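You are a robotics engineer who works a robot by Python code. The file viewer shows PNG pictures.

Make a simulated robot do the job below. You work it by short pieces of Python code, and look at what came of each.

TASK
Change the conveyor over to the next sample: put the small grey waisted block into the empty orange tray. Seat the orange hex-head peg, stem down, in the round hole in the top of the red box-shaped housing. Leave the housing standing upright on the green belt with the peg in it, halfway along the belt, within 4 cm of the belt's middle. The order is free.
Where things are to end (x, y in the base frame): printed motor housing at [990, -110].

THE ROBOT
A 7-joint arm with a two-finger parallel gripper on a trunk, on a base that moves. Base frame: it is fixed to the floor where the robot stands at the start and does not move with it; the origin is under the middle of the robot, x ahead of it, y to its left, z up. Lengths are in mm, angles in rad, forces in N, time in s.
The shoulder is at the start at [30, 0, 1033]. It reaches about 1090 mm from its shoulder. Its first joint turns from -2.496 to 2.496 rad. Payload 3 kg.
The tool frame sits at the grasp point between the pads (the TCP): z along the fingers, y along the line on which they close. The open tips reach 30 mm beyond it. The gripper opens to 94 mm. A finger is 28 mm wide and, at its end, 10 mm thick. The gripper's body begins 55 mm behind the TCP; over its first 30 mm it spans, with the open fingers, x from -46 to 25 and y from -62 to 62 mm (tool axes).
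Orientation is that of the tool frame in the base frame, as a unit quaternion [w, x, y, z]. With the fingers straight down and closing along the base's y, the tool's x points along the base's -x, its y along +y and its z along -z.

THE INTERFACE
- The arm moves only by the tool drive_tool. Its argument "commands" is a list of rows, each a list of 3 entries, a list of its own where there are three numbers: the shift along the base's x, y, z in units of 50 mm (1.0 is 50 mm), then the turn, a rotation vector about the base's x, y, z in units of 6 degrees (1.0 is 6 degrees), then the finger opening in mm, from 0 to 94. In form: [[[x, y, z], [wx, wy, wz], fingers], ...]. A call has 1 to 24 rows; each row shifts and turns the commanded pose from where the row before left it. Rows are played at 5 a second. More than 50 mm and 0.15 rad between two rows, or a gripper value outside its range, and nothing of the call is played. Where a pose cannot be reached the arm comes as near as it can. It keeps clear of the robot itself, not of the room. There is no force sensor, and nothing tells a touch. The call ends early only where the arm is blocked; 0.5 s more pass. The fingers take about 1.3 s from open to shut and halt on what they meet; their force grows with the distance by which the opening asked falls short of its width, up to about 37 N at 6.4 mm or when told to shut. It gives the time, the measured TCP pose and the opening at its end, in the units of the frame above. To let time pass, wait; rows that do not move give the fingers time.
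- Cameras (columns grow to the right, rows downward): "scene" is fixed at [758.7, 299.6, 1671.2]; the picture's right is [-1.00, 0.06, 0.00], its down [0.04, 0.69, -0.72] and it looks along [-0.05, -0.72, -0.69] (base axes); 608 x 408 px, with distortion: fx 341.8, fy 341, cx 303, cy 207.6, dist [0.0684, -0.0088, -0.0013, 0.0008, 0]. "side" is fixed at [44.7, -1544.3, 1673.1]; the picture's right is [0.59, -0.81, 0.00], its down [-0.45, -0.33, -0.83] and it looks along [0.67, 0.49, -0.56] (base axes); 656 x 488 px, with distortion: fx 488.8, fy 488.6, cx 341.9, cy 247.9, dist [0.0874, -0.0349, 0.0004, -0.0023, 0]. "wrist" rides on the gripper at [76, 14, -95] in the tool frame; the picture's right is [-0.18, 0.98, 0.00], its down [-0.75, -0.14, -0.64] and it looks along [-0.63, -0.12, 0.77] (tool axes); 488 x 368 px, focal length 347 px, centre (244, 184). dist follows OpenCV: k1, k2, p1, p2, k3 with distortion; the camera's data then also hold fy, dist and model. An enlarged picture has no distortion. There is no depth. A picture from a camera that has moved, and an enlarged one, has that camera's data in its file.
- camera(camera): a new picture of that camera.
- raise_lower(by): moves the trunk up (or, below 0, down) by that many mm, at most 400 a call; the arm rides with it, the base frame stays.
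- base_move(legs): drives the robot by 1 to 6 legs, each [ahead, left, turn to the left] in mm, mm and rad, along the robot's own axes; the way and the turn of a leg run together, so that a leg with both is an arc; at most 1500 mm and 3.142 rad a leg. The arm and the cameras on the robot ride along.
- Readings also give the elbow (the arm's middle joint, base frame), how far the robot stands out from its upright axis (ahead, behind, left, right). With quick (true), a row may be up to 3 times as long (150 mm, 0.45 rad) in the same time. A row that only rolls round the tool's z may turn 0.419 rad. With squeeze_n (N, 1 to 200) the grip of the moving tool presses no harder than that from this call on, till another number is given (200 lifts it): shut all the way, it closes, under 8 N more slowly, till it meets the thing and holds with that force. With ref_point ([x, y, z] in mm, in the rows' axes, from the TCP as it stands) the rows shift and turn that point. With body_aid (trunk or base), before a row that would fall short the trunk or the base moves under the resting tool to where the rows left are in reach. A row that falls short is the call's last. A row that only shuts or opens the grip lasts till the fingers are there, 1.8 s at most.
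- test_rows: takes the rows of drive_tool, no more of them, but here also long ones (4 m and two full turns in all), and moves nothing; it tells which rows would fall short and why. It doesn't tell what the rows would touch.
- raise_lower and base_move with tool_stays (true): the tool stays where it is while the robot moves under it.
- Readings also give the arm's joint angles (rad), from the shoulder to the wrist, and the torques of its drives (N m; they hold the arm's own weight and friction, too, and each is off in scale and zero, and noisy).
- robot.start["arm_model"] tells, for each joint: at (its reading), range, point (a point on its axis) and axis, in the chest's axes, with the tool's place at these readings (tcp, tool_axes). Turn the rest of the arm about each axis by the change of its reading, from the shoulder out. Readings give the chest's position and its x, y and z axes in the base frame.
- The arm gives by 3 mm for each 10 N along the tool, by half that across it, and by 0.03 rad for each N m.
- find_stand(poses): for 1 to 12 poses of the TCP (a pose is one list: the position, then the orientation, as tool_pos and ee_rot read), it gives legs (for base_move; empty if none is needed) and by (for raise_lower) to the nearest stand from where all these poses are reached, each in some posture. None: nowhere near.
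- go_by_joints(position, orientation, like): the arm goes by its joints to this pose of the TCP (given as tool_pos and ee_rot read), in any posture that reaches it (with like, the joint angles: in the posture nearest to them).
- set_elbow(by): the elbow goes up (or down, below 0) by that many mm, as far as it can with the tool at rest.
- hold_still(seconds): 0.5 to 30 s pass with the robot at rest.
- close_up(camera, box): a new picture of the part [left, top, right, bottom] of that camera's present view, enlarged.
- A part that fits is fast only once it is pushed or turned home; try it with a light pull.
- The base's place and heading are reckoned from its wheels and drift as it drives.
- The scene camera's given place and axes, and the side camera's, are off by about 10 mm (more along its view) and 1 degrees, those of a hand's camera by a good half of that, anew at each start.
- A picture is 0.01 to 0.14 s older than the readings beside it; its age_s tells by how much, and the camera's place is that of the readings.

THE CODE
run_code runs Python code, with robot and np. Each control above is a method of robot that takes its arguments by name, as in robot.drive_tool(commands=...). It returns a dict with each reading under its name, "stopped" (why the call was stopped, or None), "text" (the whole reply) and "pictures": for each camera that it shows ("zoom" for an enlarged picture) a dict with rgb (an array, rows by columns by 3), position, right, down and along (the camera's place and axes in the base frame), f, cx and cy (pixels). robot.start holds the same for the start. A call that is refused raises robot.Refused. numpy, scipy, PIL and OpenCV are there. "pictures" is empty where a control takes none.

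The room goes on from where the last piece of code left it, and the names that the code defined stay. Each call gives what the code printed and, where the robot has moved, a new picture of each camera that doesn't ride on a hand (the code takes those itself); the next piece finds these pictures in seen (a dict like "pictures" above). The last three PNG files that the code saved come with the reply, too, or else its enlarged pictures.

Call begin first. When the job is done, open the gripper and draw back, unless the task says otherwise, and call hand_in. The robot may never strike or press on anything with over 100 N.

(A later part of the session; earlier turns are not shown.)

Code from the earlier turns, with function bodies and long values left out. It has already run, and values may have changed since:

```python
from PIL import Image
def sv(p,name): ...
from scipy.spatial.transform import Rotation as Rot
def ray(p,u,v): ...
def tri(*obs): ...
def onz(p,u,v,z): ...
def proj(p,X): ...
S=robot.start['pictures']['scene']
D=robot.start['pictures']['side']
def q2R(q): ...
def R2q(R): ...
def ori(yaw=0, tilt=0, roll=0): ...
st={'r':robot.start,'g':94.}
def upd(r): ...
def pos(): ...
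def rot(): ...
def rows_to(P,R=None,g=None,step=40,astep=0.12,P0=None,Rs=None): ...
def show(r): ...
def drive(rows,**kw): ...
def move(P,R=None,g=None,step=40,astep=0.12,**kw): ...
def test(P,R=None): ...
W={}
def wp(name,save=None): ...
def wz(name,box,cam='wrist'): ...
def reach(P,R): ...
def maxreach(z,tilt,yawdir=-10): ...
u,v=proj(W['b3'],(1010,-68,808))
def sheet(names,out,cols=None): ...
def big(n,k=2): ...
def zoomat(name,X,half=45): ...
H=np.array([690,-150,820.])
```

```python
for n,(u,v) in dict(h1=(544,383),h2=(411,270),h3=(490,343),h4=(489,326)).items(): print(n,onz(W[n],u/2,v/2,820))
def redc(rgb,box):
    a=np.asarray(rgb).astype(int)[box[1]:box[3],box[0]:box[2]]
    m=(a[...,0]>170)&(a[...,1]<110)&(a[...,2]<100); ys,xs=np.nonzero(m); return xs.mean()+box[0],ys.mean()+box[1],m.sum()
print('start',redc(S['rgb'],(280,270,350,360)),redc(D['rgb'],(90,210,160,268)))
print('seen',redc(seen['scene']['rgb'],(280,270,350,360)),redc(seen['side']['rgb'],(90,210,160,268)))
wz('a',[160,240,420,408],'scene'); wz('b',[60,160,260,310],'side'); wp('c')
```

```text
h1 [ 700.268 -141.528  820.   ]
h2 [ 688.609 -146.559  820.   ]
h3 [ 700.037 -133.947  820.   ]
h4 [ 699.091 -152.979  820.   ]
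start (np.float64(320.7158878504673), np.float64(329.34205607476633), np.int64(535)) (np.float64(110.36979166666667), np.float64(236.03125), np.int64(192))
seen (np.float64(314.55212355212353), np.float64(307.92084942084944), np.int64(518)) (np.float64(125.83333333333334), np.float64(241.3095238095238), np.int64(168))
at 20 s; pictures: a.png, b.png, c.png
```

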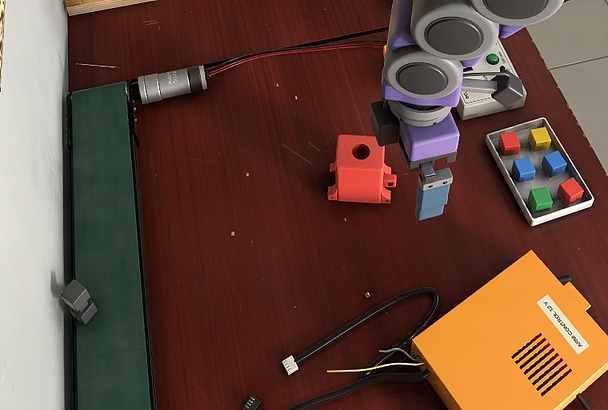

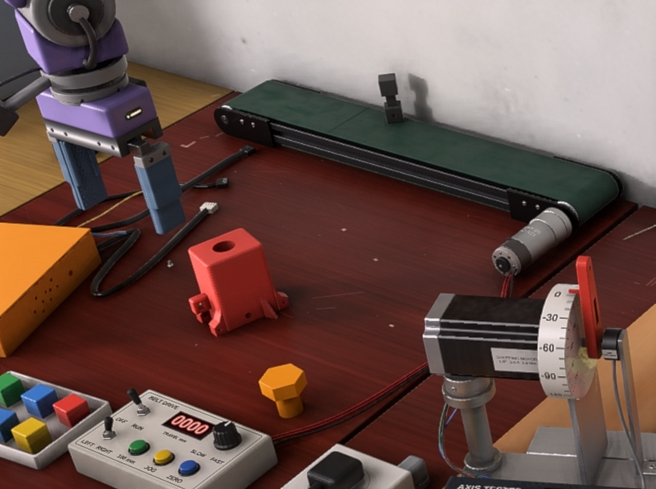

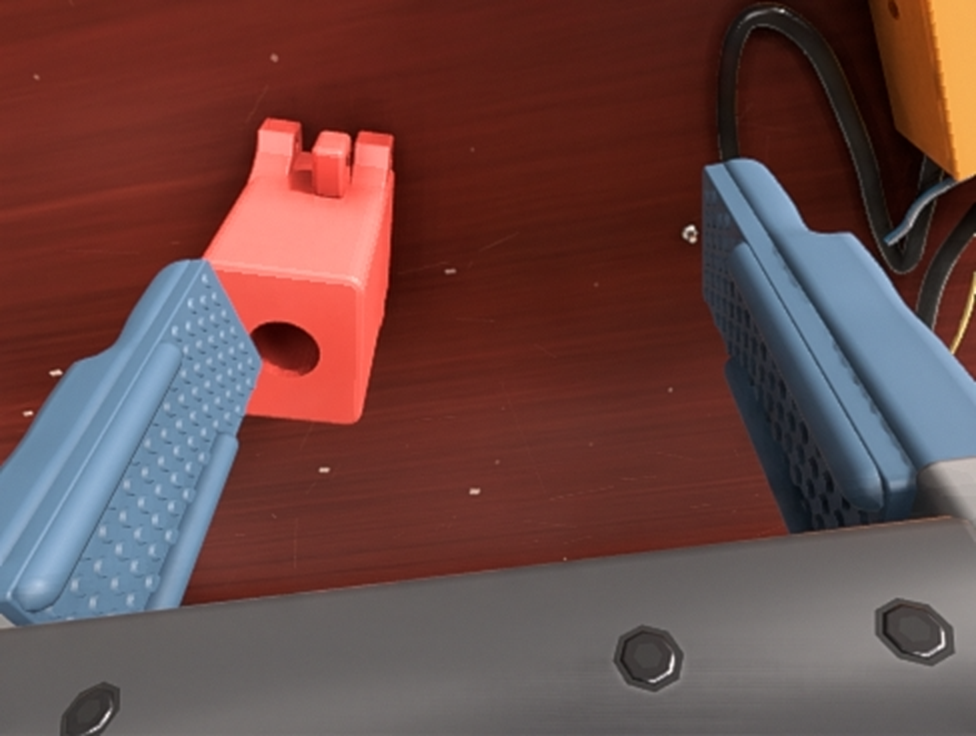

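```python
from scipy.optimize import least_squares
# observations: (picture, u, v) with 2x coordinates for plain pictures
def o2(n,u,v): return (n,u/2,v/2)
F={
'A':[o2('b1',372,35),o2('b2',544,6),o2('b3',140,59),o2('h1',496.5,498),o2('h2',674,368),o2('h4',475,492)],
'B':[o2('b1',171,9),o2('h1',374,482),o2('h2',561,438),o2('h3',94,203),o2('h4',324.5,470)],
'C':[o2('p1',578,486),o2('h2',373,497.5),o2('h4',56,373.5)],
'C2':[o2('p1',536,514),o2('h2',389,530),o2('h4',28,414)],
'E':[o2('h1',356,182.5),o2('h3',513,21),o2('h4',274,58.5)],
'E2':[o2('h1',411.5,244),o2('h3',467.5,110),o2('h4',353.5,150),o2('h2',249,252)],
'G':[o2('h1',655,416.5),o2('h3',393,407),o2('h4',670,390),o2('h2',703,162)],
'hole':[o2('h1',544,383),o2('h2',411.5,270.5),o2('h3',490,343),o2('h4',489,326)],
's1':[o2('b1',105,283),o2('b2',166,165),o2('b3',57,298)],
's2':[o2('b1',135,277),o2('b2',202,167),o2('b3',74,292)],
's3':[o2('b1',876,145),o2('b2',845,203),o2('b3',640,54)],
's4':[o2('b1',913,137),o2('b2',868,203),o2('b3',678,39)],
'bhole':[('b1z',195,118),('b2z',724-488,141),('b3z',1187-976,150)],
'btopnear':[('b1z',251,269),('b2z',776-488,279),('b3z',1207-976,280)],
'btopleft':[('b1z',305,286),('b2z',806-488,296),('b3z',1277-976,291)],
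'btopfar':[('b1z',253,315),('b2z',747-488,317),('b3z',1254-976,325)],
'btopright':[('b1z',196,299),('b2z',717-488,294),('b3z',1186-976,317)],
'bbot':[('b1z',219,67),('b2z',750-488,101),('b3z',1196-976,99)],
'seam':[('b1z',414,82),('b2z',879-488,149),('b3z',1403-976,83)],
}
cal={'x':np.zeros(6)}
def fix(p,x=None):
    x=cal['x'] if x is None else x
    Rt=p['tR']; dR=Rt*Rot.from_rotvec(x[3:6])*Rt.inv()
    q=dict(p); q['position']=np.array(p['position'])+Rt.apply(x[:3])
    for k in ('right','down','along'): q[k]=dR.apply(p[k])
    return q
names=list(F)
X0=np.array([tri(*[(W[n],u,v) for n,u,v in F[k]])[0] for k in names])
def res(z):
    x=z[:6];P=z[6:].reshape(-1,3);out=[];C={}
    for k,X in zip(names,P):
        for n,u,v in F[k]:
            if n not in C: C[n]=fix(W[n],x)
            out+=list((proj(C[n],X)-[u,v])*346.8/W[n]['f']/0.5)
    return np.r_[out,x[:3]/5,x[3:6]/0.01]
z0=np.r_[np.zeros(6),X0.ravel()]
print('rms0',np.sqrt(np.mean(res(z0)**2))*.5)
sol=least_squares(res,z0,x_scale=np.r_[1,1,1,.003,.003,.003,np.ones(X0.size)],loss='soft_l1')
print('rms',np.sqrt(np.mean(sol.fun**2))*.5,sol.x[:3],np.degrees(sol.x[3:6]))
cov=np.linalg.inv(sol.jac.T@sol.jac); print('sd',np.sqrt(np.diag(cov))[:3],np.degrees(np.sqrt(np.diag(cov))[3:6]))
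cal['x']=sol.x[:6]
PT=dict(zip(names,sol.x[6:].reshape(-1,3)))
for k,x0 in zip(names,X0): print(k,x0,PT[k],tri(*[(fix(W[n]),u,v) for n,u,v in F[k]])[1])
```

```text
rms0 3.740426503465458
rms 3.565633729692492 [-5.645  8.702  3.466] [0.247 0.188 0.916]
sd [0.837 0.941 1.329] [0.136 0.118 0.09 ]
A [ 856.591 -162.325  752.319] [ 857.616 -157.462  752.164] [0.1, 0.1, 0.3, 0.7, 0.4, 0.7]
B [ 841.017 -238.842  753.706] [ 841.299 -234.787  751.229] [0.4, 0.6, 0.5, 0.9, 1.0]
C [ 772.613 -348.734  754.787] [ 774.511 -345.569  751.562] [1.0, 0.6, 0.4]
C2 [ 797.684 -372.199  754.995] [ 799.183 -369.305  751.928] [0.9, 0.7, 0.3]
E [ 642.996 -224.643  748.231] [ 641.433 -217.546  749.197] [0.6, 0.1, 0.7]
E2 [ 655.336 -201.496  781.054] [ 671.197 -195.904  753.303] [3.6, 14.4, 8.0, 15.1]
G [789.572 -67.144 748.505] [789.151 -65.317 749.716] [0.4, 0.6, 0.8, 0.3]
hole [ 691.166 -145.283  830.619] [ 692.52  -137.862  829.451] [2.7, 2.4, 1.7, 6.1]
s1 [ 986.8   -334.291  779.893] [ 985.014 -328.226  778.93 ] [1.0, 0.2, 0.8]
s2 [ 982.698 -316.023  780.631] [ 981.309 -310.029  779.617] [0.2, 0.2, 0.2]
s3 [912.739  77.303 776.483] [918.209  81.887 776.585] [0.9, 0.6, 0.4]
s4 [910.734  95.89  774.644] [917.253 100.598 774.135] [1.1, 1.0, 0.9]
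bhole [1002.894  -74.604  799.662] [1004.88   -70.502  799.304] [0.7, 0.5, 0.5]
btopnear [997.25  -68.341 844.034] [999.177 -64.37  843.223] [0.7, 1.2, 0.6]
btopleft [1007.064  -53.998  844.028] [1009.37   -50.268  843.459] [0.5, 0.4, 0.5]
btopfar [1021.083  -64.546  844.31 ] [1023.083  -60.963  843.67 ] [0.4, 0.3, 0.4]
btopright [1010.78   -79.229  844.041] [1012.631  -75.357  843.4  ] [0.5, 0.3, 0.4]
bbot [995.282 -68.806 790.421] [997.354 -64.642 790.199] [0.4, 0.3, 0.3]
seam [1010.311  -17.546  788.648] [1013.209  -13.965  788.435] [0.8, 0.5, 0.5]
at 20 s; pictures: none, as the robot has not moved
```

```python
F['E2']=F['E2'][:3]; F['E'].append(o2('h2',249,252)); F['hole']=F['hole'][:3]
def BA(posefree=True):
    global names
    names=list(F); pics=sorted({n.rstrip('z') for k in F for n,_,_ in F[k]})
    X0=np.array([tri(*[(fix(W[n]),u,v) for n,u,v in F[k]])[0] for k in names])
    def res(z):
        x=z[:6];P=z[6:6+X0.size].reshape(-1,3);E=z[6+X0.size:].reshape(-1,6);out=[];C={}
        for k,X in zip(names,P):
            for n,u,v in F[k]:
                if n not in C: C[n]=fix(W[n],x+E[pics.index(n.rstrip('z'))])
                out+=list((proj(C[n],X)-[u,v])*346.8/W[n]['f']/0.35)
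        return np.r_[out,x[:3]/5,x[3:6]/0.01,(E[:,:3]/0.4).ravel(),(E[:,3:]/0.0015).ravel()]
    z0=np.r_[cal['x'],X0.ravel(),np.zeros(6*len(pics))]
    sol=least_squares(res,z0,x_scale=np.r_[1,1,1,.003,.003,.003,np.ones(X0.size),np.tile([1,1,1,.003,.003,.003],len(pics))])
    print('rms',np.sqrt(np.mean(sol.fun**2)),sol.x[:3],np.degrees(sol.x[3:6]))
    cov=np.linalg.inv(sol.jac.T@sol.jac); print('sd',np.sqrt(np.diag(cov))[:3],np.degrees(np.sqrt(np.diag(cov))[3:6]))
    cal['x']=sol.x[:6]
    PT.update(dict(zip(names,sol.x[6:6+X0.size].reshape(-1,3))))
    for k in names: print(k,PT[k],tri(*[(fix(W[n]),u,v) for n,u,v in F[k]])[1])
    E=sol.x[6+X0.size:].reshape(-1,6)
    for n,e in zip(pics,E): print(n,e[:3],np.degrees(e[3:]))
BA()
def intool(p,u,v,axis,val):
    q=fix(p);o,d=ray(q,u,v);o=p['tR'].inv().apply(o-p['tp']);d=p['tR'].inv().apply(d)
    return o+d*(val-o[axis])/d[axis]
for u,v in [(206,259),(262,362),(704,167),(704,298)]: print(intool(W['h4'],u/2,v/2,2,30))
print('h4 hole',onz(fix(W['h4']),489/2,326/2,PT['hole'][2]))
```

```text
rms 0.5122740327584636 [-5.004  5.473  3.595] [-0.165  0.017  0.575]
sd [1.004 0.752 1.694] [0.118 0.134 0.116]
A [ 859.035 -157.429  751.892] [0.6, 0.3, 0.4, 0.1, 0.4, 0.8]
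B [ 841.53  -234.054  752.029] [0.6, 0.3, 0.2, 0.3, 1.2]
C [ 775.32  -344.985  752.088] [1.0, 0.3, 0.8]
C2 [ 800.078 -368.596  752.231] [0.9, 0.3, 0.7]
E [ 641.6   -218.012  751.779] [0.1, 0.6, 0.7, 0.5]
E2 [ 672.686 -196.009  751.992] [0.4, 0.3, 0.6]
G [788.659 -65.366 751.045] [0.1, 0.3, 0.5, 0.3]
hole [ 692.081 -138.016  830.068] [0.1, 0.1, 0.2]
s1 [ 988.91  -328.12   777.396] [1.2, 0.6, 0.7]
s2 [ 984.967 -309.827  778.142] [0.5, 0.6, 0.7]
s3 [916.746  81.95  778.392] [1.3, 0.9, 0.7]
s4 [914.892 100.322 776.844] [1.5, 1.3, 1.2]
bhole [1005.745  -69.493  799.728] [1.1, 0.7, 0.8]
btopnear [1000.046  -63.506  843.903] [0.9, 1.2, 0.4]
btopleft [1009.95   -49.371  844.077] [0.9, 0.7, 0.7]
btopfar [1023.846  -59.948  844.229] [0.7, 0.5, 0.6]
btopright [1013.535  -74.447  843.832] [0.8, 0.5, 0.6]
bbot [998.142 -63.587 790.641] [0.8, 0.5, 0.7]
seam [1013.387  -12.832  789.284] [1.2, 0.8, 0.8]
b1 [ 0.064  0.074 -0.345] [-0.138 -0.039  0.037]
b2 [-0.232 -0.116  0.21 ] [ 0.112 -0.016  0.043]
b3 [0.105 0.064 0.092] [ 0.019  0.033 -0.043]
h1 [-0.002 -0.039  0.015] [-0.001  0.011  0.013]
h2 [0.045 0.074 0.104] [-0.002 -0.008 -0.03 ]
h3 [ 0.065  0.189 -0.062] [-0.037  0.006  0.009]
h4 [-0.198 -0.308 -0.143] [ 0.066 -0.051  0.007]
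p1 [0.12  0.097 0.151] [-0.022  0.064 -0.024]
[ 11.782 -48.681  30.   ]
[-15.159 -48.32   30.   ]
[12.128 47.912 30.   ]
[-16.84   47.995  30.   ]
h4 hole [ 692.744 -147.381  830.068]
at 20 s; pictures: none, as the robot has not moved
```

```python
nv=np.array([np.cos(np.radians(9.8)),np.sin(np.radians(9.8)),0]); tv=np.array([-nv[1],nv[0],0])
for n,u,v in [('b2',10,221),('b2',80,224),('b2',940,256),('b2',900,254),('b3',800,80),('b3',900,43),('b3',10,378),('b1',20,347)]:
    X=onz(fix(W[n]),u/2,v/2,752); print('back edge',X,X@nv)
def zoomat(name,X,half=45):
    r=robot.camera(camera='wrist'); p=r['pictures']['wrist']; p['tR']=rot(); p['tp']=pos()
    u,v=proj(fix(p),X); hw=half*488/368
    u=min(max(u,hw),488-hw); v=min(max(v,half),368-half)
    return wz(name,[u-hw,v-half,u+hw,v+half])
def settle(s=0.5):
    r=upd(robot.hold_still(seconds=s)); return r
PG=np.array([637,-383,778.])
move((648,-153,950))
move((600,-360,900),ori(-30,0)); settle(); wp('p2'); zoomat('p2z',PG,40)
move((605,-400,880),ori(30,0)); settle(); wp('p3'); zoomat('p3z',PG,40)
big('p2z');big('p3z')
```

```text
back edge [1095.188 -425.086  752.   ] 1006.8532475958591
back edge [1088.535 -385.019  752.   ] 1007.1171253873833
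back edge [975.053 257.889 752.   ] 1004.7199063732489
back edge [981.143 219.431 752.   ] 1004.175620214661
back edge [991.469 172.37  752.   ] 1006.3400162133827
back edge [983.075 223.15  752.   ] 1006.7117500404495
back edge [1110.541 -503.188  752.   ] 1008.6884426765016
back edge [1099.454 -447.938  752.   ] 1007.1670205509048
t 20.7 pos [ 650.8 -154.4  949.3] z [-0.001 -0.006 -1.   ] y [-0.183  0.983 -0.006] open 94.0 stopped None
   q [ 0.34   0.365 -0.077  0.239  0.073  0.361 -0.422] tq [  1.66 -18.88  -0.19  -5.49   0.07  -0.17  -0.2 ] elbow [467.0, -111.2, 1319.6]
t 22.4 pos [ 599.3 -360.7  900.9] z [-0.001  0.002 -1.   ] y [0.504 0.864 0.001] open 94.0 stopped None
   q [ 0.468  0.433  0.072  0.171 -0.042  0.386 -0.058] tq [  0.75 -18.51  -1.08  -7.14  -0.01  -0.03  -0.19] elbow [437.4, -250.8, 1261.8]
t 25.2 pos [ 604.7 -400.9  879.1] z [-0.001 -0.004 -1.   ] y [-0.502  0.865 -0.003] open 94.0 stopped None
   q [ 0.672  0.482 -0.045  0.105  0.007  0.422 -1.108] tq [  1.43 -19.25  -0.71  -7.68   0.04  -0.23  -0.36] elbow [431.9, -286.9, 1222.1]
at 26 s; pictures: scene, side, p3.png, p2z.png, p3z.png
```

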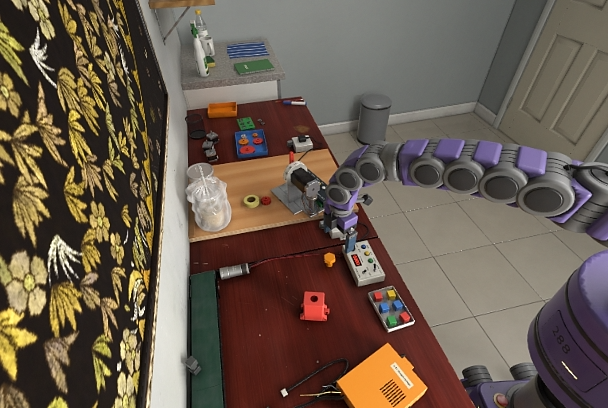

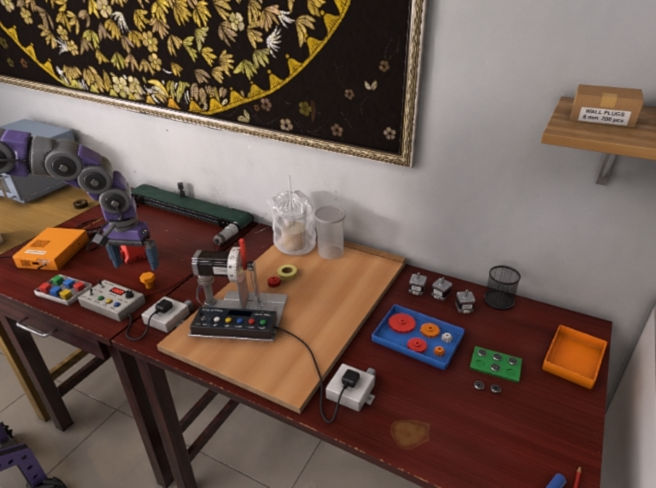

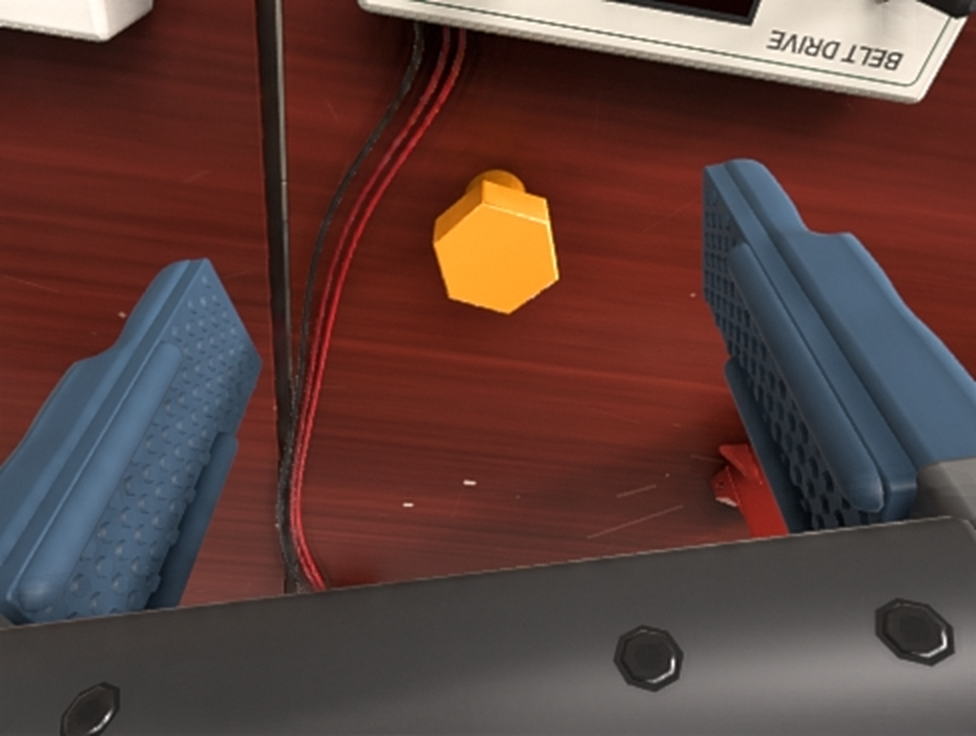

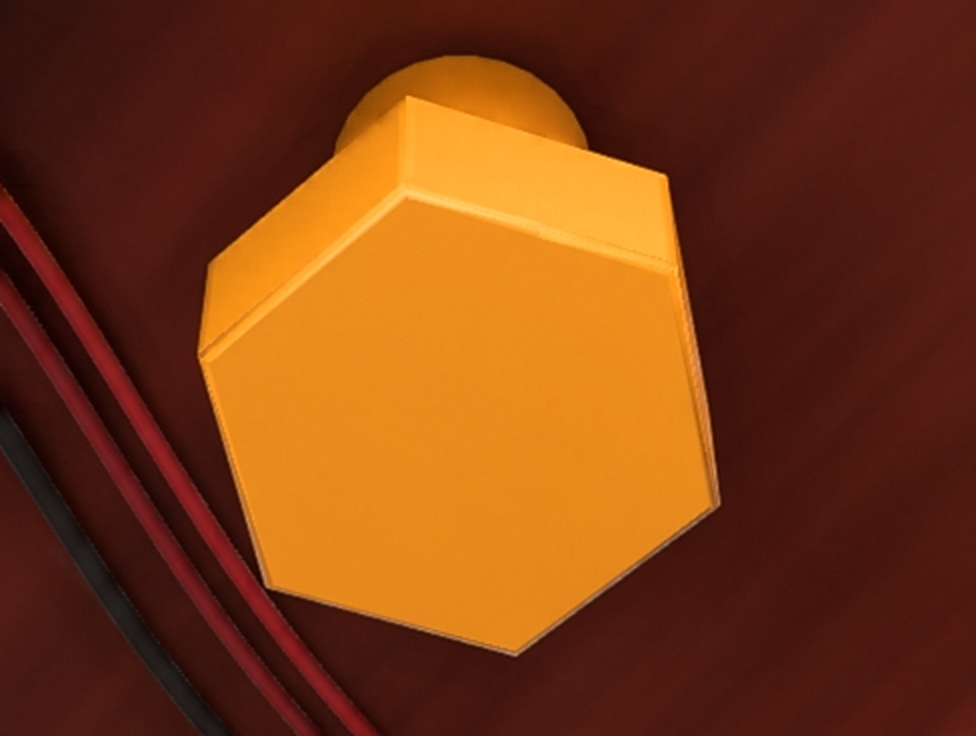

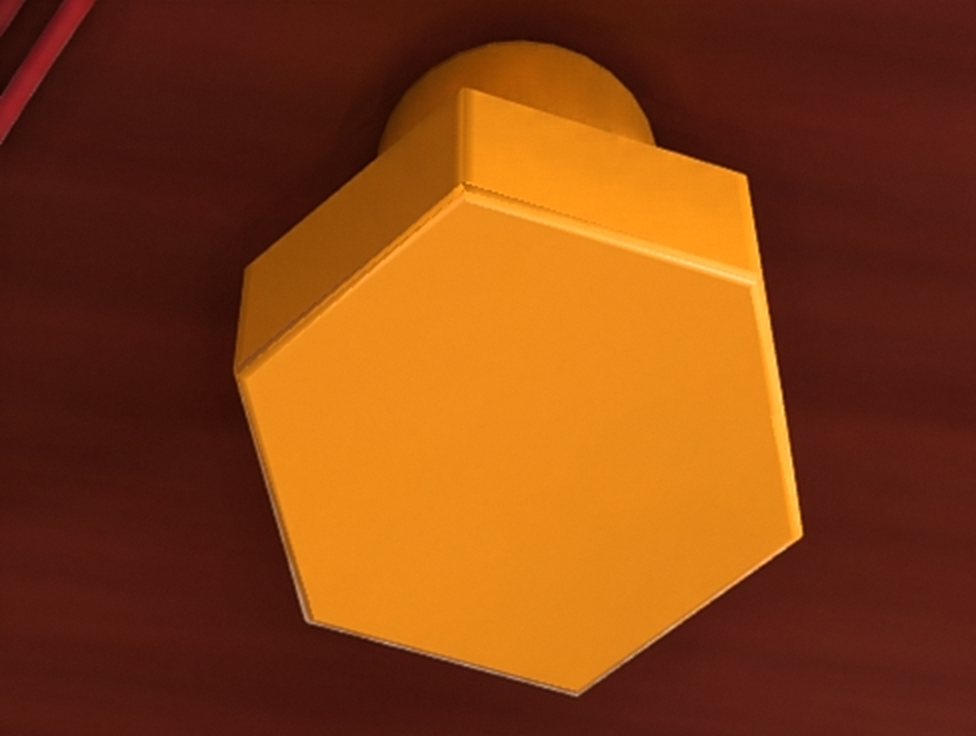

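```python
h2=[(406,189),(676,269),(719,504),(515,655),(267,586),(200,356)]
h3=[(466,190),(758,282),(802,536),(577,695),(307,622),(237,373)]
# p3 is turned +60 deg against p2
pts=[]
for i in range(6):
    X,e=tri((fix(W['p2z']),h2[i][0]/2,h2[i][1]/2),(fix(W['p3z']),h3[(i+1)%6][0]/2,h3[(i+1)%6][1]/2)); pts.append(X); print(X,e)
pts=np.array(pts); c=pts.mean(0); print(c,np.linalg.norm(pts-c,axis=1),np.degrees(np.arctan2(*(pts-c)[:,1::-1].T))%60)
print('underside',tri((fix(W['p2z']),407/2,96/2),(fix(W['p3z']),747/2,175/2)),tri((fix(W['p2z']),209/2,265/2),(fix(W['p3z']),465/2,88/2)))
for n,l in [('p2z',[(336,150),(360,100),(410,65),(465,55),(520,68),(565,103),(587,147)]),('p3z',[(380,148),(410,88),(465,50),(522,41),(580,55),(630,92),(656,146)])]:
    Q=np.array([onz(fix(W[n]),u/2,v/2,752.5) for u,v in l]); print(np.linalg.norm(Q[:,:2]-c[:2],axis=1))
for n,l in [('h4',[(453,326),(526,327),(489,298),(489,354)]),('h2',[(382,270),(441,271),(411,246),(411,295)])]:
    Q=np.array([onz(fix(W[n]),u/2,v/2,830) for u,v in l]); print('hole dia',np.linalg.norm(Q[0]-Q[1]),np.linalg.norm(Q[2]-Q[3]))
print([onz(fix(W['h1']),u/2,v/2,830) for u,v in [(485,329),(606,329),(597,434),(489,434)]])
PEG=c.copy()
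```

```text
[ 616.444 -372.719  794.373] [0.6, 0.6]
[ 632.767 -363.064  794.085] [0.5, 0.5]
[ 649.355 -372.475  793.81 ] [0.6, 0.6]
[ 649.187 -391.526  794.402] [0.6, 0.6]
[ 632.809 -401.057  794.319] [0.6, 0.6]
[ 616.296 -391.554  794.49 ] [0.7, 0.7]
[ 632.81  -382.066  794.246] [18.847 19.003 19.129 18.914 18.991 19.047] [30.268 30.129 30.099 29.988 29.998 29.881]
underside (array([ 616.173, -372.602,  780.521]), [0.6, 0.6]) (array([ 616.193, -391.74 ,  780.923]), [0.6, 0.6])
[10.544 10.464 10.199 10.027  9.9    9.87   9.902]
[10.492  9.679  9.074  8.726  8.687  9.158  9.844]
hole dia 21.005443197148747 19.946522844275986
hole dia 20.88165439702668 20.27464659488608
[array([ 664.729, -161.145,  830.   ]), array([ 665.479, -115.565,  830.   ]), array([ 721.734, -114.084,  830.   ]), array([ 720.943, -160.407,  830.   ])]
at 26 s; pictures: none, as the robot has not moved
```

```python
print([onz(fix(W['p1']),u/2,v/2,785) for u,v in [(372,209),(793,130)]])
def fine(P,R,g=None,tol=0.5,n=3,**kw):
    for i in range(n):
        e=np.linalg.norm(np.array(P)-pos()); a=np.linalg.norm((R*rot().inv()).as_rotvec())
        if e<tol and a<0.004: break
        gg=st['g'] if g is None else g
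        drive(rows_to(P,R,g,step=20)+[[[0,0,0],[0,0,0],float(gg)]]*2,**kw)
Rp=ori(30,0)
move((632.8,-382.1,850),Rp,g=50,step=20); fine((632.8,-382.1,845),Rp)
wp('p4'); wz('a',[310,230,370,275],'scene')
```

```text
[array([ 582.236, -434.478,  785.   ]), array([ 557.294, -289.738,  785.   ])]
t 26.7 pos [ 631.6 -381.7  850.1] z [-0.002  0.001 -1.   ] y [-0.5    0.866  0.002] open 50.7 stopped None
   q [ 0.642  0.527 -0.052  0.054 -0.002  0.447 -1.059] tq [  1.4  -18.71  -0.49  -7.42   0.17  -0.08  -0.32] elbow [450.2, -273.6, 1178.8]
t 27.3 pos [ 632.9 -383.1  843.5] z [ 0.006  0.002 -1.   ] y [-0.5    0.866 -0.002] open 50.7 stopped None
   q [ 0.642  0.532 -0.052  0.051  0.     0.445 -1.061] tq [  0.96 -19.52  -0.98  -6.93   0.11  -0.11  -0.3 ] elbow [450.1, -276.3, 1177.8]
t 28.1 pos [ 632.6 -382.1  845.5] z [-0.004  0.001 -1.   ] y [-0.5    0.866  0.003] open 50.7 stopped None
   q [ 0.641  0.536 -0.052  0.044 -0.003  0.454 -1.058] tq [  0.87 -19.19  -0.38  -7.73   0.    -0.03  -0.29] elbow [449.6, -272.1, 1175.3]
t 28.8 pos [ 634.  -381.7  845.4] z [ 0.003 -0.005 -1.   ] y [-0.502  0.865 -0.006] open 50.7 stopped None
   q [ 0.639  0.531 -0.054  0.052 -0.007  0.443 -1.054] tq [  1.26 -19.37  -0.99  -7.13   0.04  -0.03  -0.32] elbow [452.4, -273.9, 1176.1]
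at 29 s; pictures: scene, side, p4.png, a.png
```

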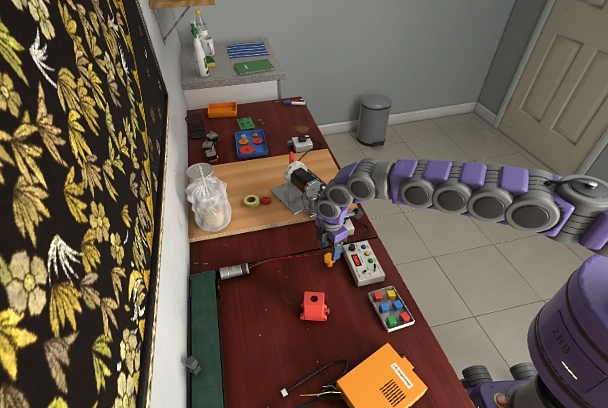

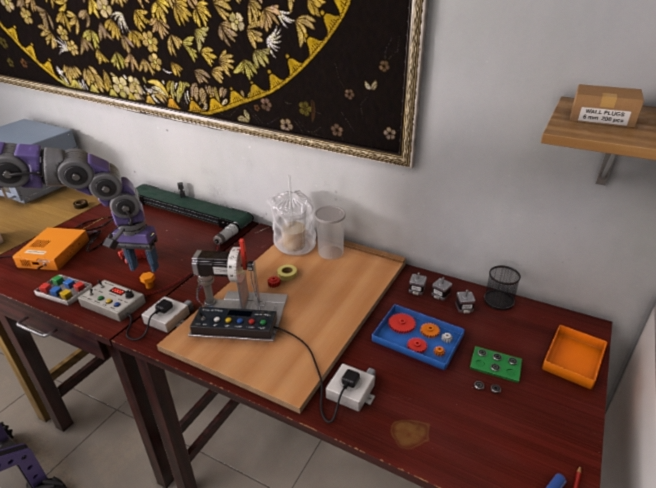

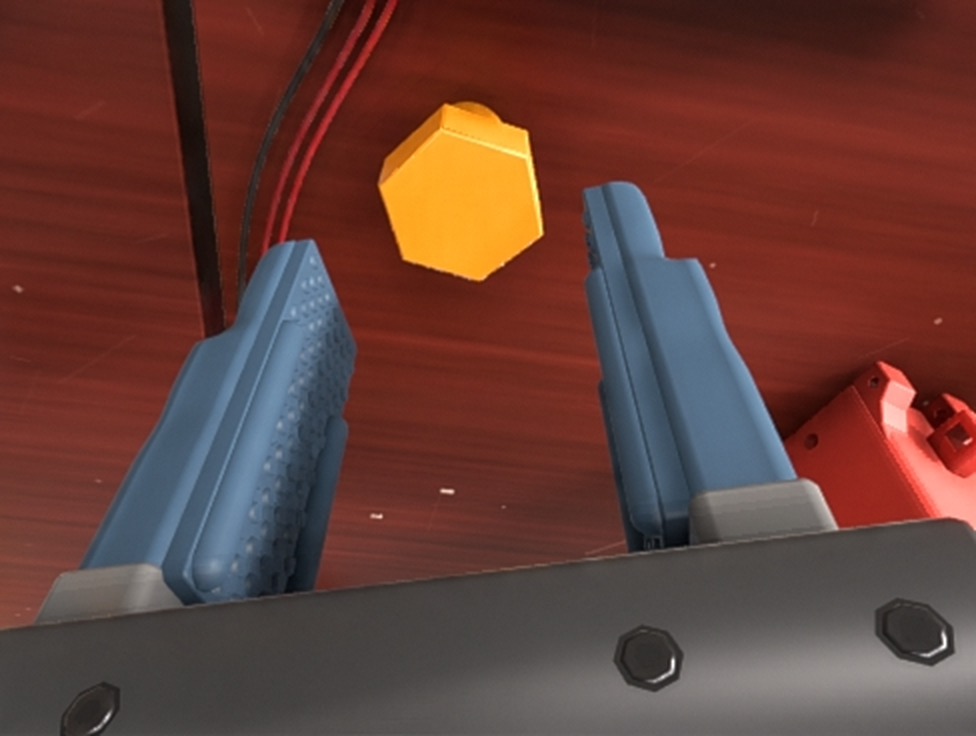

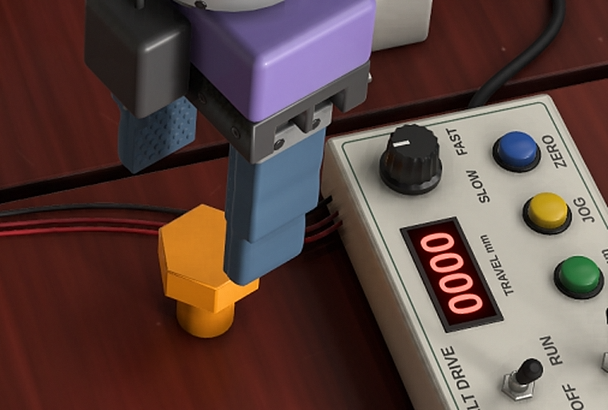

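```python
Q=np.array([onz(fix(W['p4']),u/2,v/2,794.2) for u,v in [(443,131),(530,158),(543,234),(480,281),(402,260),(379,185)]]); print(Q.mean(0))
def shift(d,w=(0,0,0),g=None,step=10,pause=1,**kw):
    d=np.array(d,float); w=np.array(w,float); g=st['g'] if g is None else g
    n=max(1,int(np.ceil(max(np.linalg.norm(d)/step,np.linalg.norm(w)/5))))
    return drive([[list(map(float,d/n/50)),list(map(float,w/n/6)),float(g)]]*n+[[[0,0,0],[0,0,0],float(g)]]*pause,**kw)
shift((-0.6,-0.2,-33),step=8)
wp('p5')
```

```text
[ 632.062 -381.626  794.2  ]
t 30.3 pos [ 632.8 -380.7  811.9] z [ 0.003 -0.005 -1.   ] y [-0.502  0.865 -0.006] open 50.7 stopped None
   q [ 0.635  0.555 -0.051  0.042 -0.014  0.435 -1.054] tq [  1.29 -19.45  -0.9   -7.56   0.06  -0.02  -0.28] elbow [449.4, -268.9, 1150.1]
at 30 s; pictures: scene, side, p5.png
```

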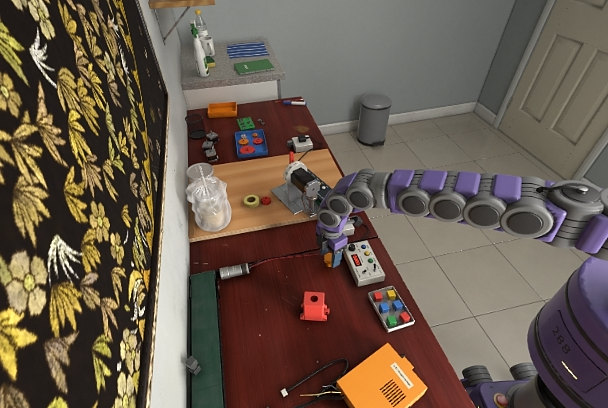

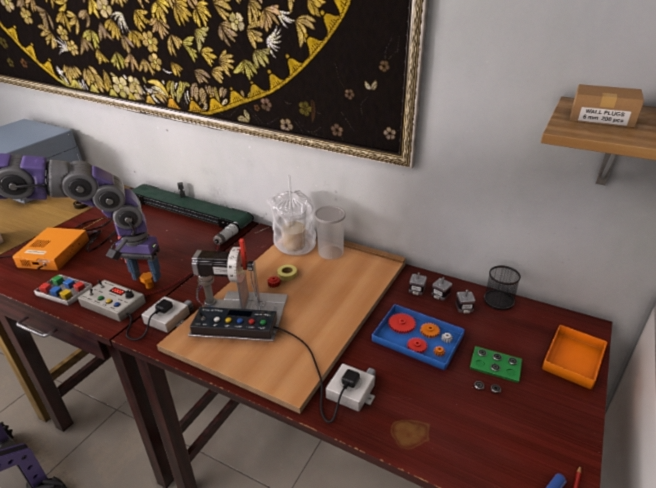

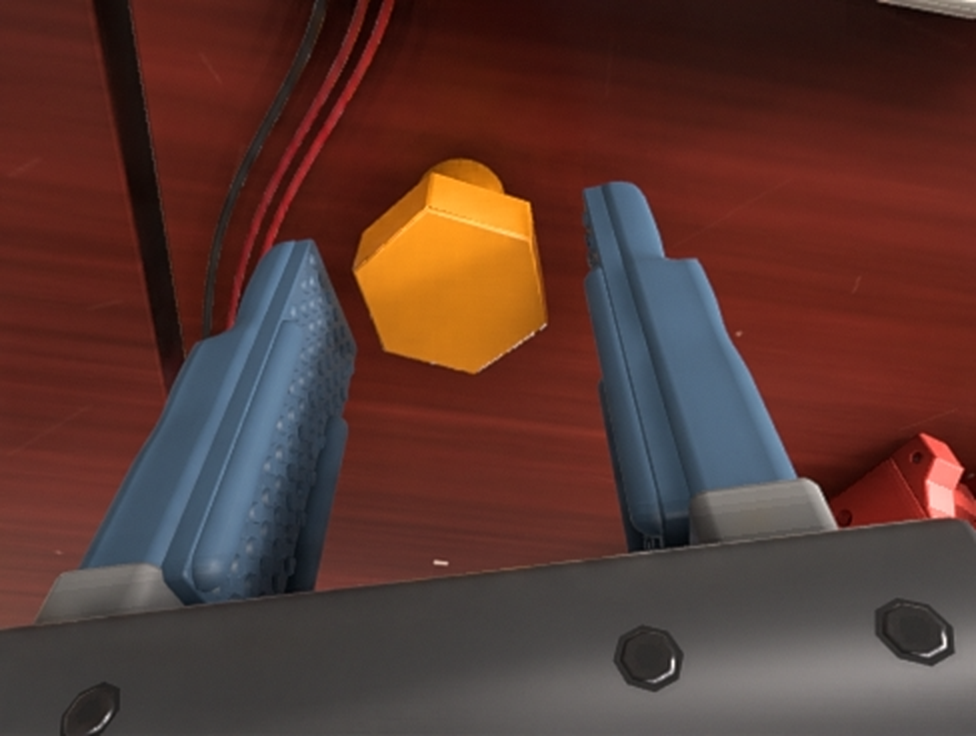

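```python
def tray_(p,u,v):
    q=fix(p);o,d=ray(q,u,v);return p['tR'].inv().apply(o-p['tp']),p['tR'].inv().apply(d)
def tri_rays(rs):
    A=np.zeros((3,3));b=np.zeros(3)
    for o,d in rs: M=np.eye(3)-np.outer(d,d);A+=M;b+=M@o
    return np.linalg.solve(A,b)
for s,a,b in [(-1,(206,259),(313,239)),(-1,(262,362),(356,348)),(1,(704,167),(583,189))]:
    o1,d1=tray_(W['h4'],a[0]/2,a[1]/2);o2_,d2=tray_(W['p5'],b[0]/2,b[1]/2)
    print(tri_rays([(o1-np.array([0,s*47,0]),d1),(o2_-np.array([0,s*25.35,0]),d2)]))
Q=np.array([intool(W['p5'],u/2,v/2,2,17.7) for u,v in [(427,206),(532,238),(547,325),(474,374),(383,349),(354,271)]]); print(Q,Q.mean(0))
wz('a',[130,258,166,298],'side'); wz('b',[315,240,351,276],'scene')
```

```text
[14.381  1.382 24.627]
[-13.654   0.054  27.408]
[10.76   1.497 32.384]
[[ 19.943  -0.135  17.7  ]
 [ 10.426  16.342  17.7  ]
 [ -8.788  16.234  17.7  ]
 [-18.144  -0.116  17.7  ]
 [ -8.264 -16.411  17.7  ]
 [ 10.082 -16.323  17.7  ]] [ 0.876 -0.068 17.7  ]
at 30 s; pictures: a.png, b.png
```

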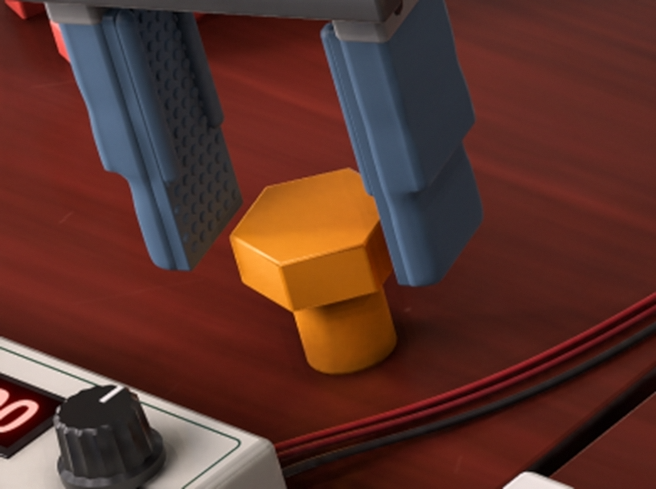

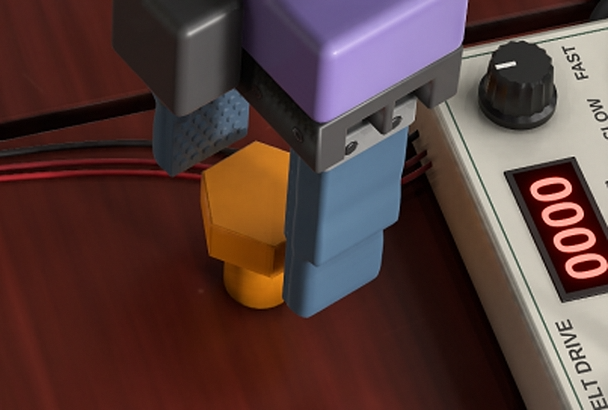

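```python
drive([[[0,0,0],[0,0,0],0.]]*3,squeeze_n=15)
wp('p6')
shift((0,0,30),step=10); shift((0,0,80),step=25)
wp('p7'); wz('p7z',[170,65,290,200]); big('p7z')
```

```text
t 32.0 pos [ 633.3 -381.   811.8] z [ 0.005 -0.003 -1.   ] y [-0.5    0.866 -0.005] open 32.9 stopped None
   q [ 0.637  0.557 -0.051  0.038 -0.009  0.436 -1.058] tq [  0.66 -20.89  -0.65  -3.38  -0.06  -1.09  -0.34] elbow [448.9, -273.2, 1147.3]
t 33.0 pos [ 632.3 -379.2  842.2] z [ 0.005 -0.003 -1.   ] y [-0.5    0.866 -0.005] open 32.9 stopped None
   q [ 0.637  0.529 -0.051  0.058 -0.002  0.438 -1.056] tq [  0.85 -20.15  -0.48  -5.05  -0.03  -0.49  -0.3 ] elbow [451.4, -274.3, 1177.7]
t 34.4 pos [ 631.  -381.5  922.5] z [ 0.005 -0.003 -1.   ] y [-0.5    0.866 -0.005] open 32.9 stopped None
   q [ 0.634  0.476 -0.049  0.075  0.014  0.468 -1.065] tq [  1.01 -19.5   -1.    -7.29   0.09  -0.23  -0.32] elbow [443.4, -266.9, 1241.1]
at 34 s; pictures: scene, side, p6.png, p7.png, p7z.png
```

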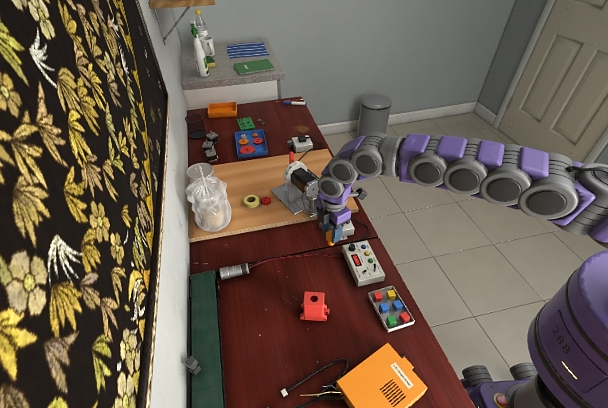

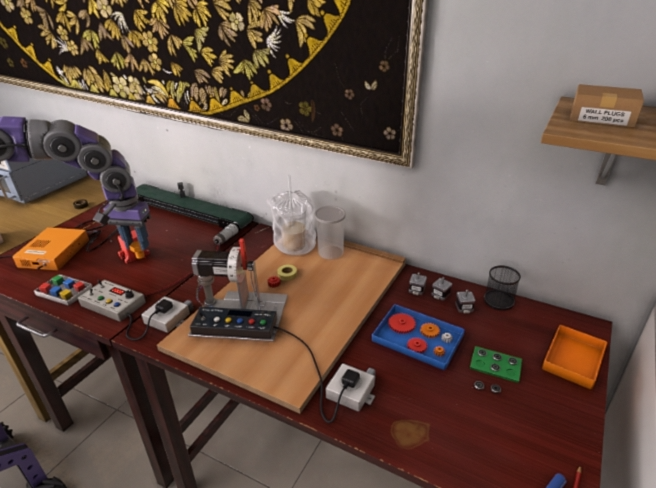

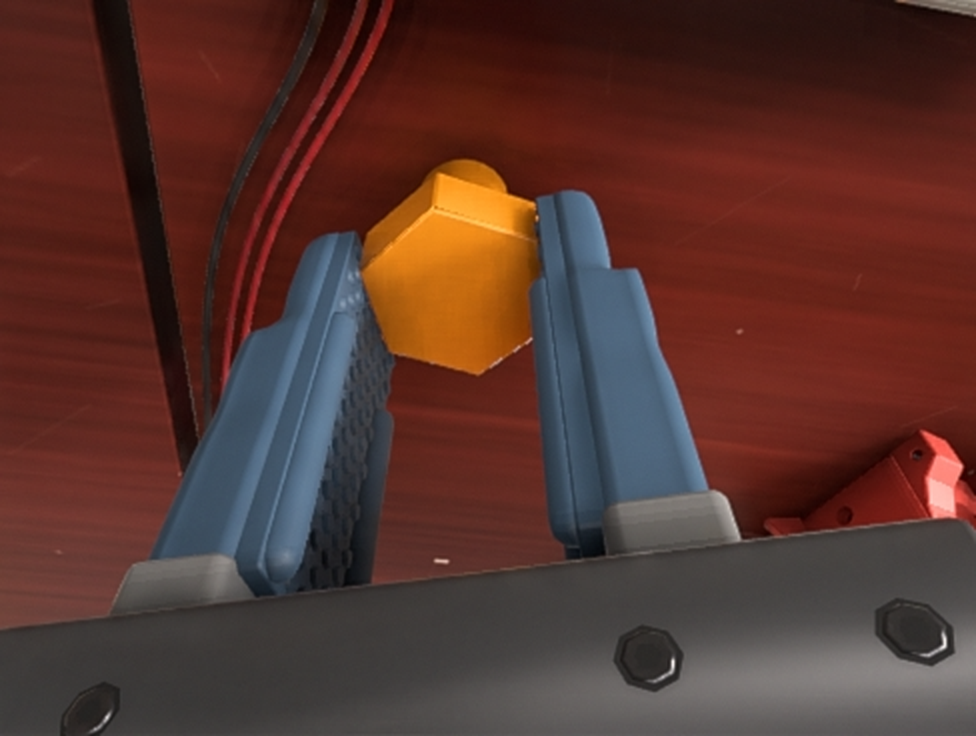

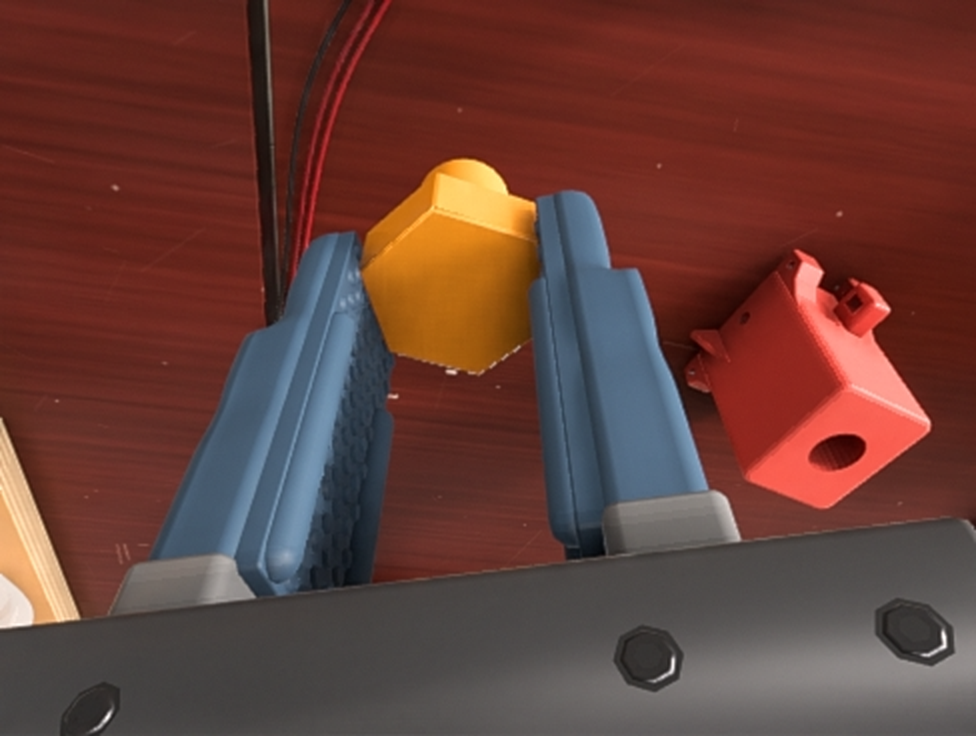

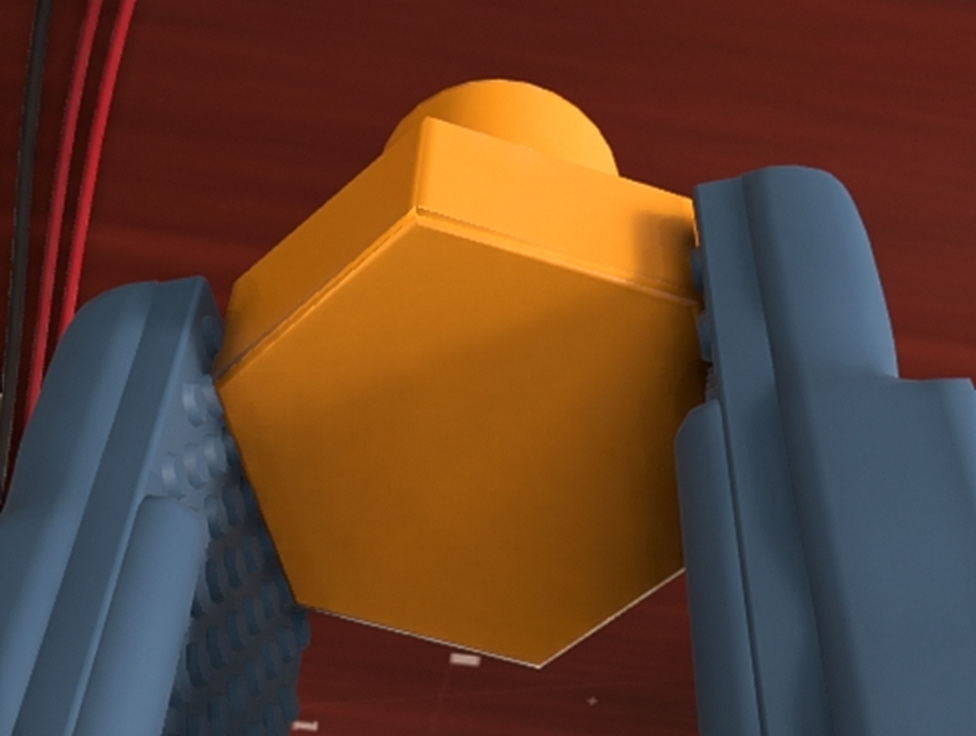

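```python
Q=np.array([intool(W['p7z'],u/2,v/2,2,17.7) for u,v in [(418,213),(541,667),(297,602),(217,386)]]); print(Q,(Q[0]+Q[1])/2)
Q=np.array([intool(W['p7z'],u/2,v/2,2,59.5) for u,v in [(385,150),(410,112),(450,88),(497,79),(550,92),(595,128),(618,175)]]); print(Q)
Hh=onz(fix(W['p7']),837/2,452/2,830); print('hole',Hh)
move(Hh+[10,-10,110],ori(60,0),step=30); settle(); wp('i0'); zoomat('i0z',Hh,50)
move(Hh+[8,0,105],ori(0,0),step=30); settle(); wp('i1'); zoomat('i1z',Hh,50)
big('i0z');big('i1z')
```

```text
[[ 19.171   2.067  17.7  ]
 [-18.947   2.074  17.7  ]
 [ -9.293 -14.164  17.7  ]
 [  9.53  -14.187  17.7  ]] [ 0.112  2.071 17.7  ]
[[ 5.272 -6.645 59.5  ]
 [ 8.151 -3.733 59.5  ]
 [ 9.536  0.035 59.5  ]
 [ 9.53   4.027 59.5  ]
 [ 7.568  8.102 59.5  ]
 [ 3.718 11.187 59.5  ]
 [-0.859 12.333 59.5  ]]
hole [ 700.464 -208.432  830.   ]
t 36.6 pos [ 714.2 -217.6  942.1] z [-0.003 -0.002 -1.   ] y [-0.862  0.506  0.002] open 32.9 stopped None
   q [ 0.606  0.511 -0.204  0.     0.01   0.534 -1.239] tq [  1.23 -19.31  -0.55  -7.94  -0.06  -0.11  -0.32] elbow [491.9, -170.6, 1226.9]
t 39.3 pos [ 707.4 -206.5  932.5] z [ 0.004  0.    -1.   ] y [-0.002  1.    -0.   ] open 32.9 stopped None
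   q [ 0.375  0.466 -0.054  0.086  0.019  0.464 -0.274] tq [  1.12 -19.85  -0.69  -5.22   0.04  -0.42  -0.32] elbow [500.6, -147.8, 1255.3]
at 40 s; pictures: scene, side, i1.png, i0z.png, i1z.png
```

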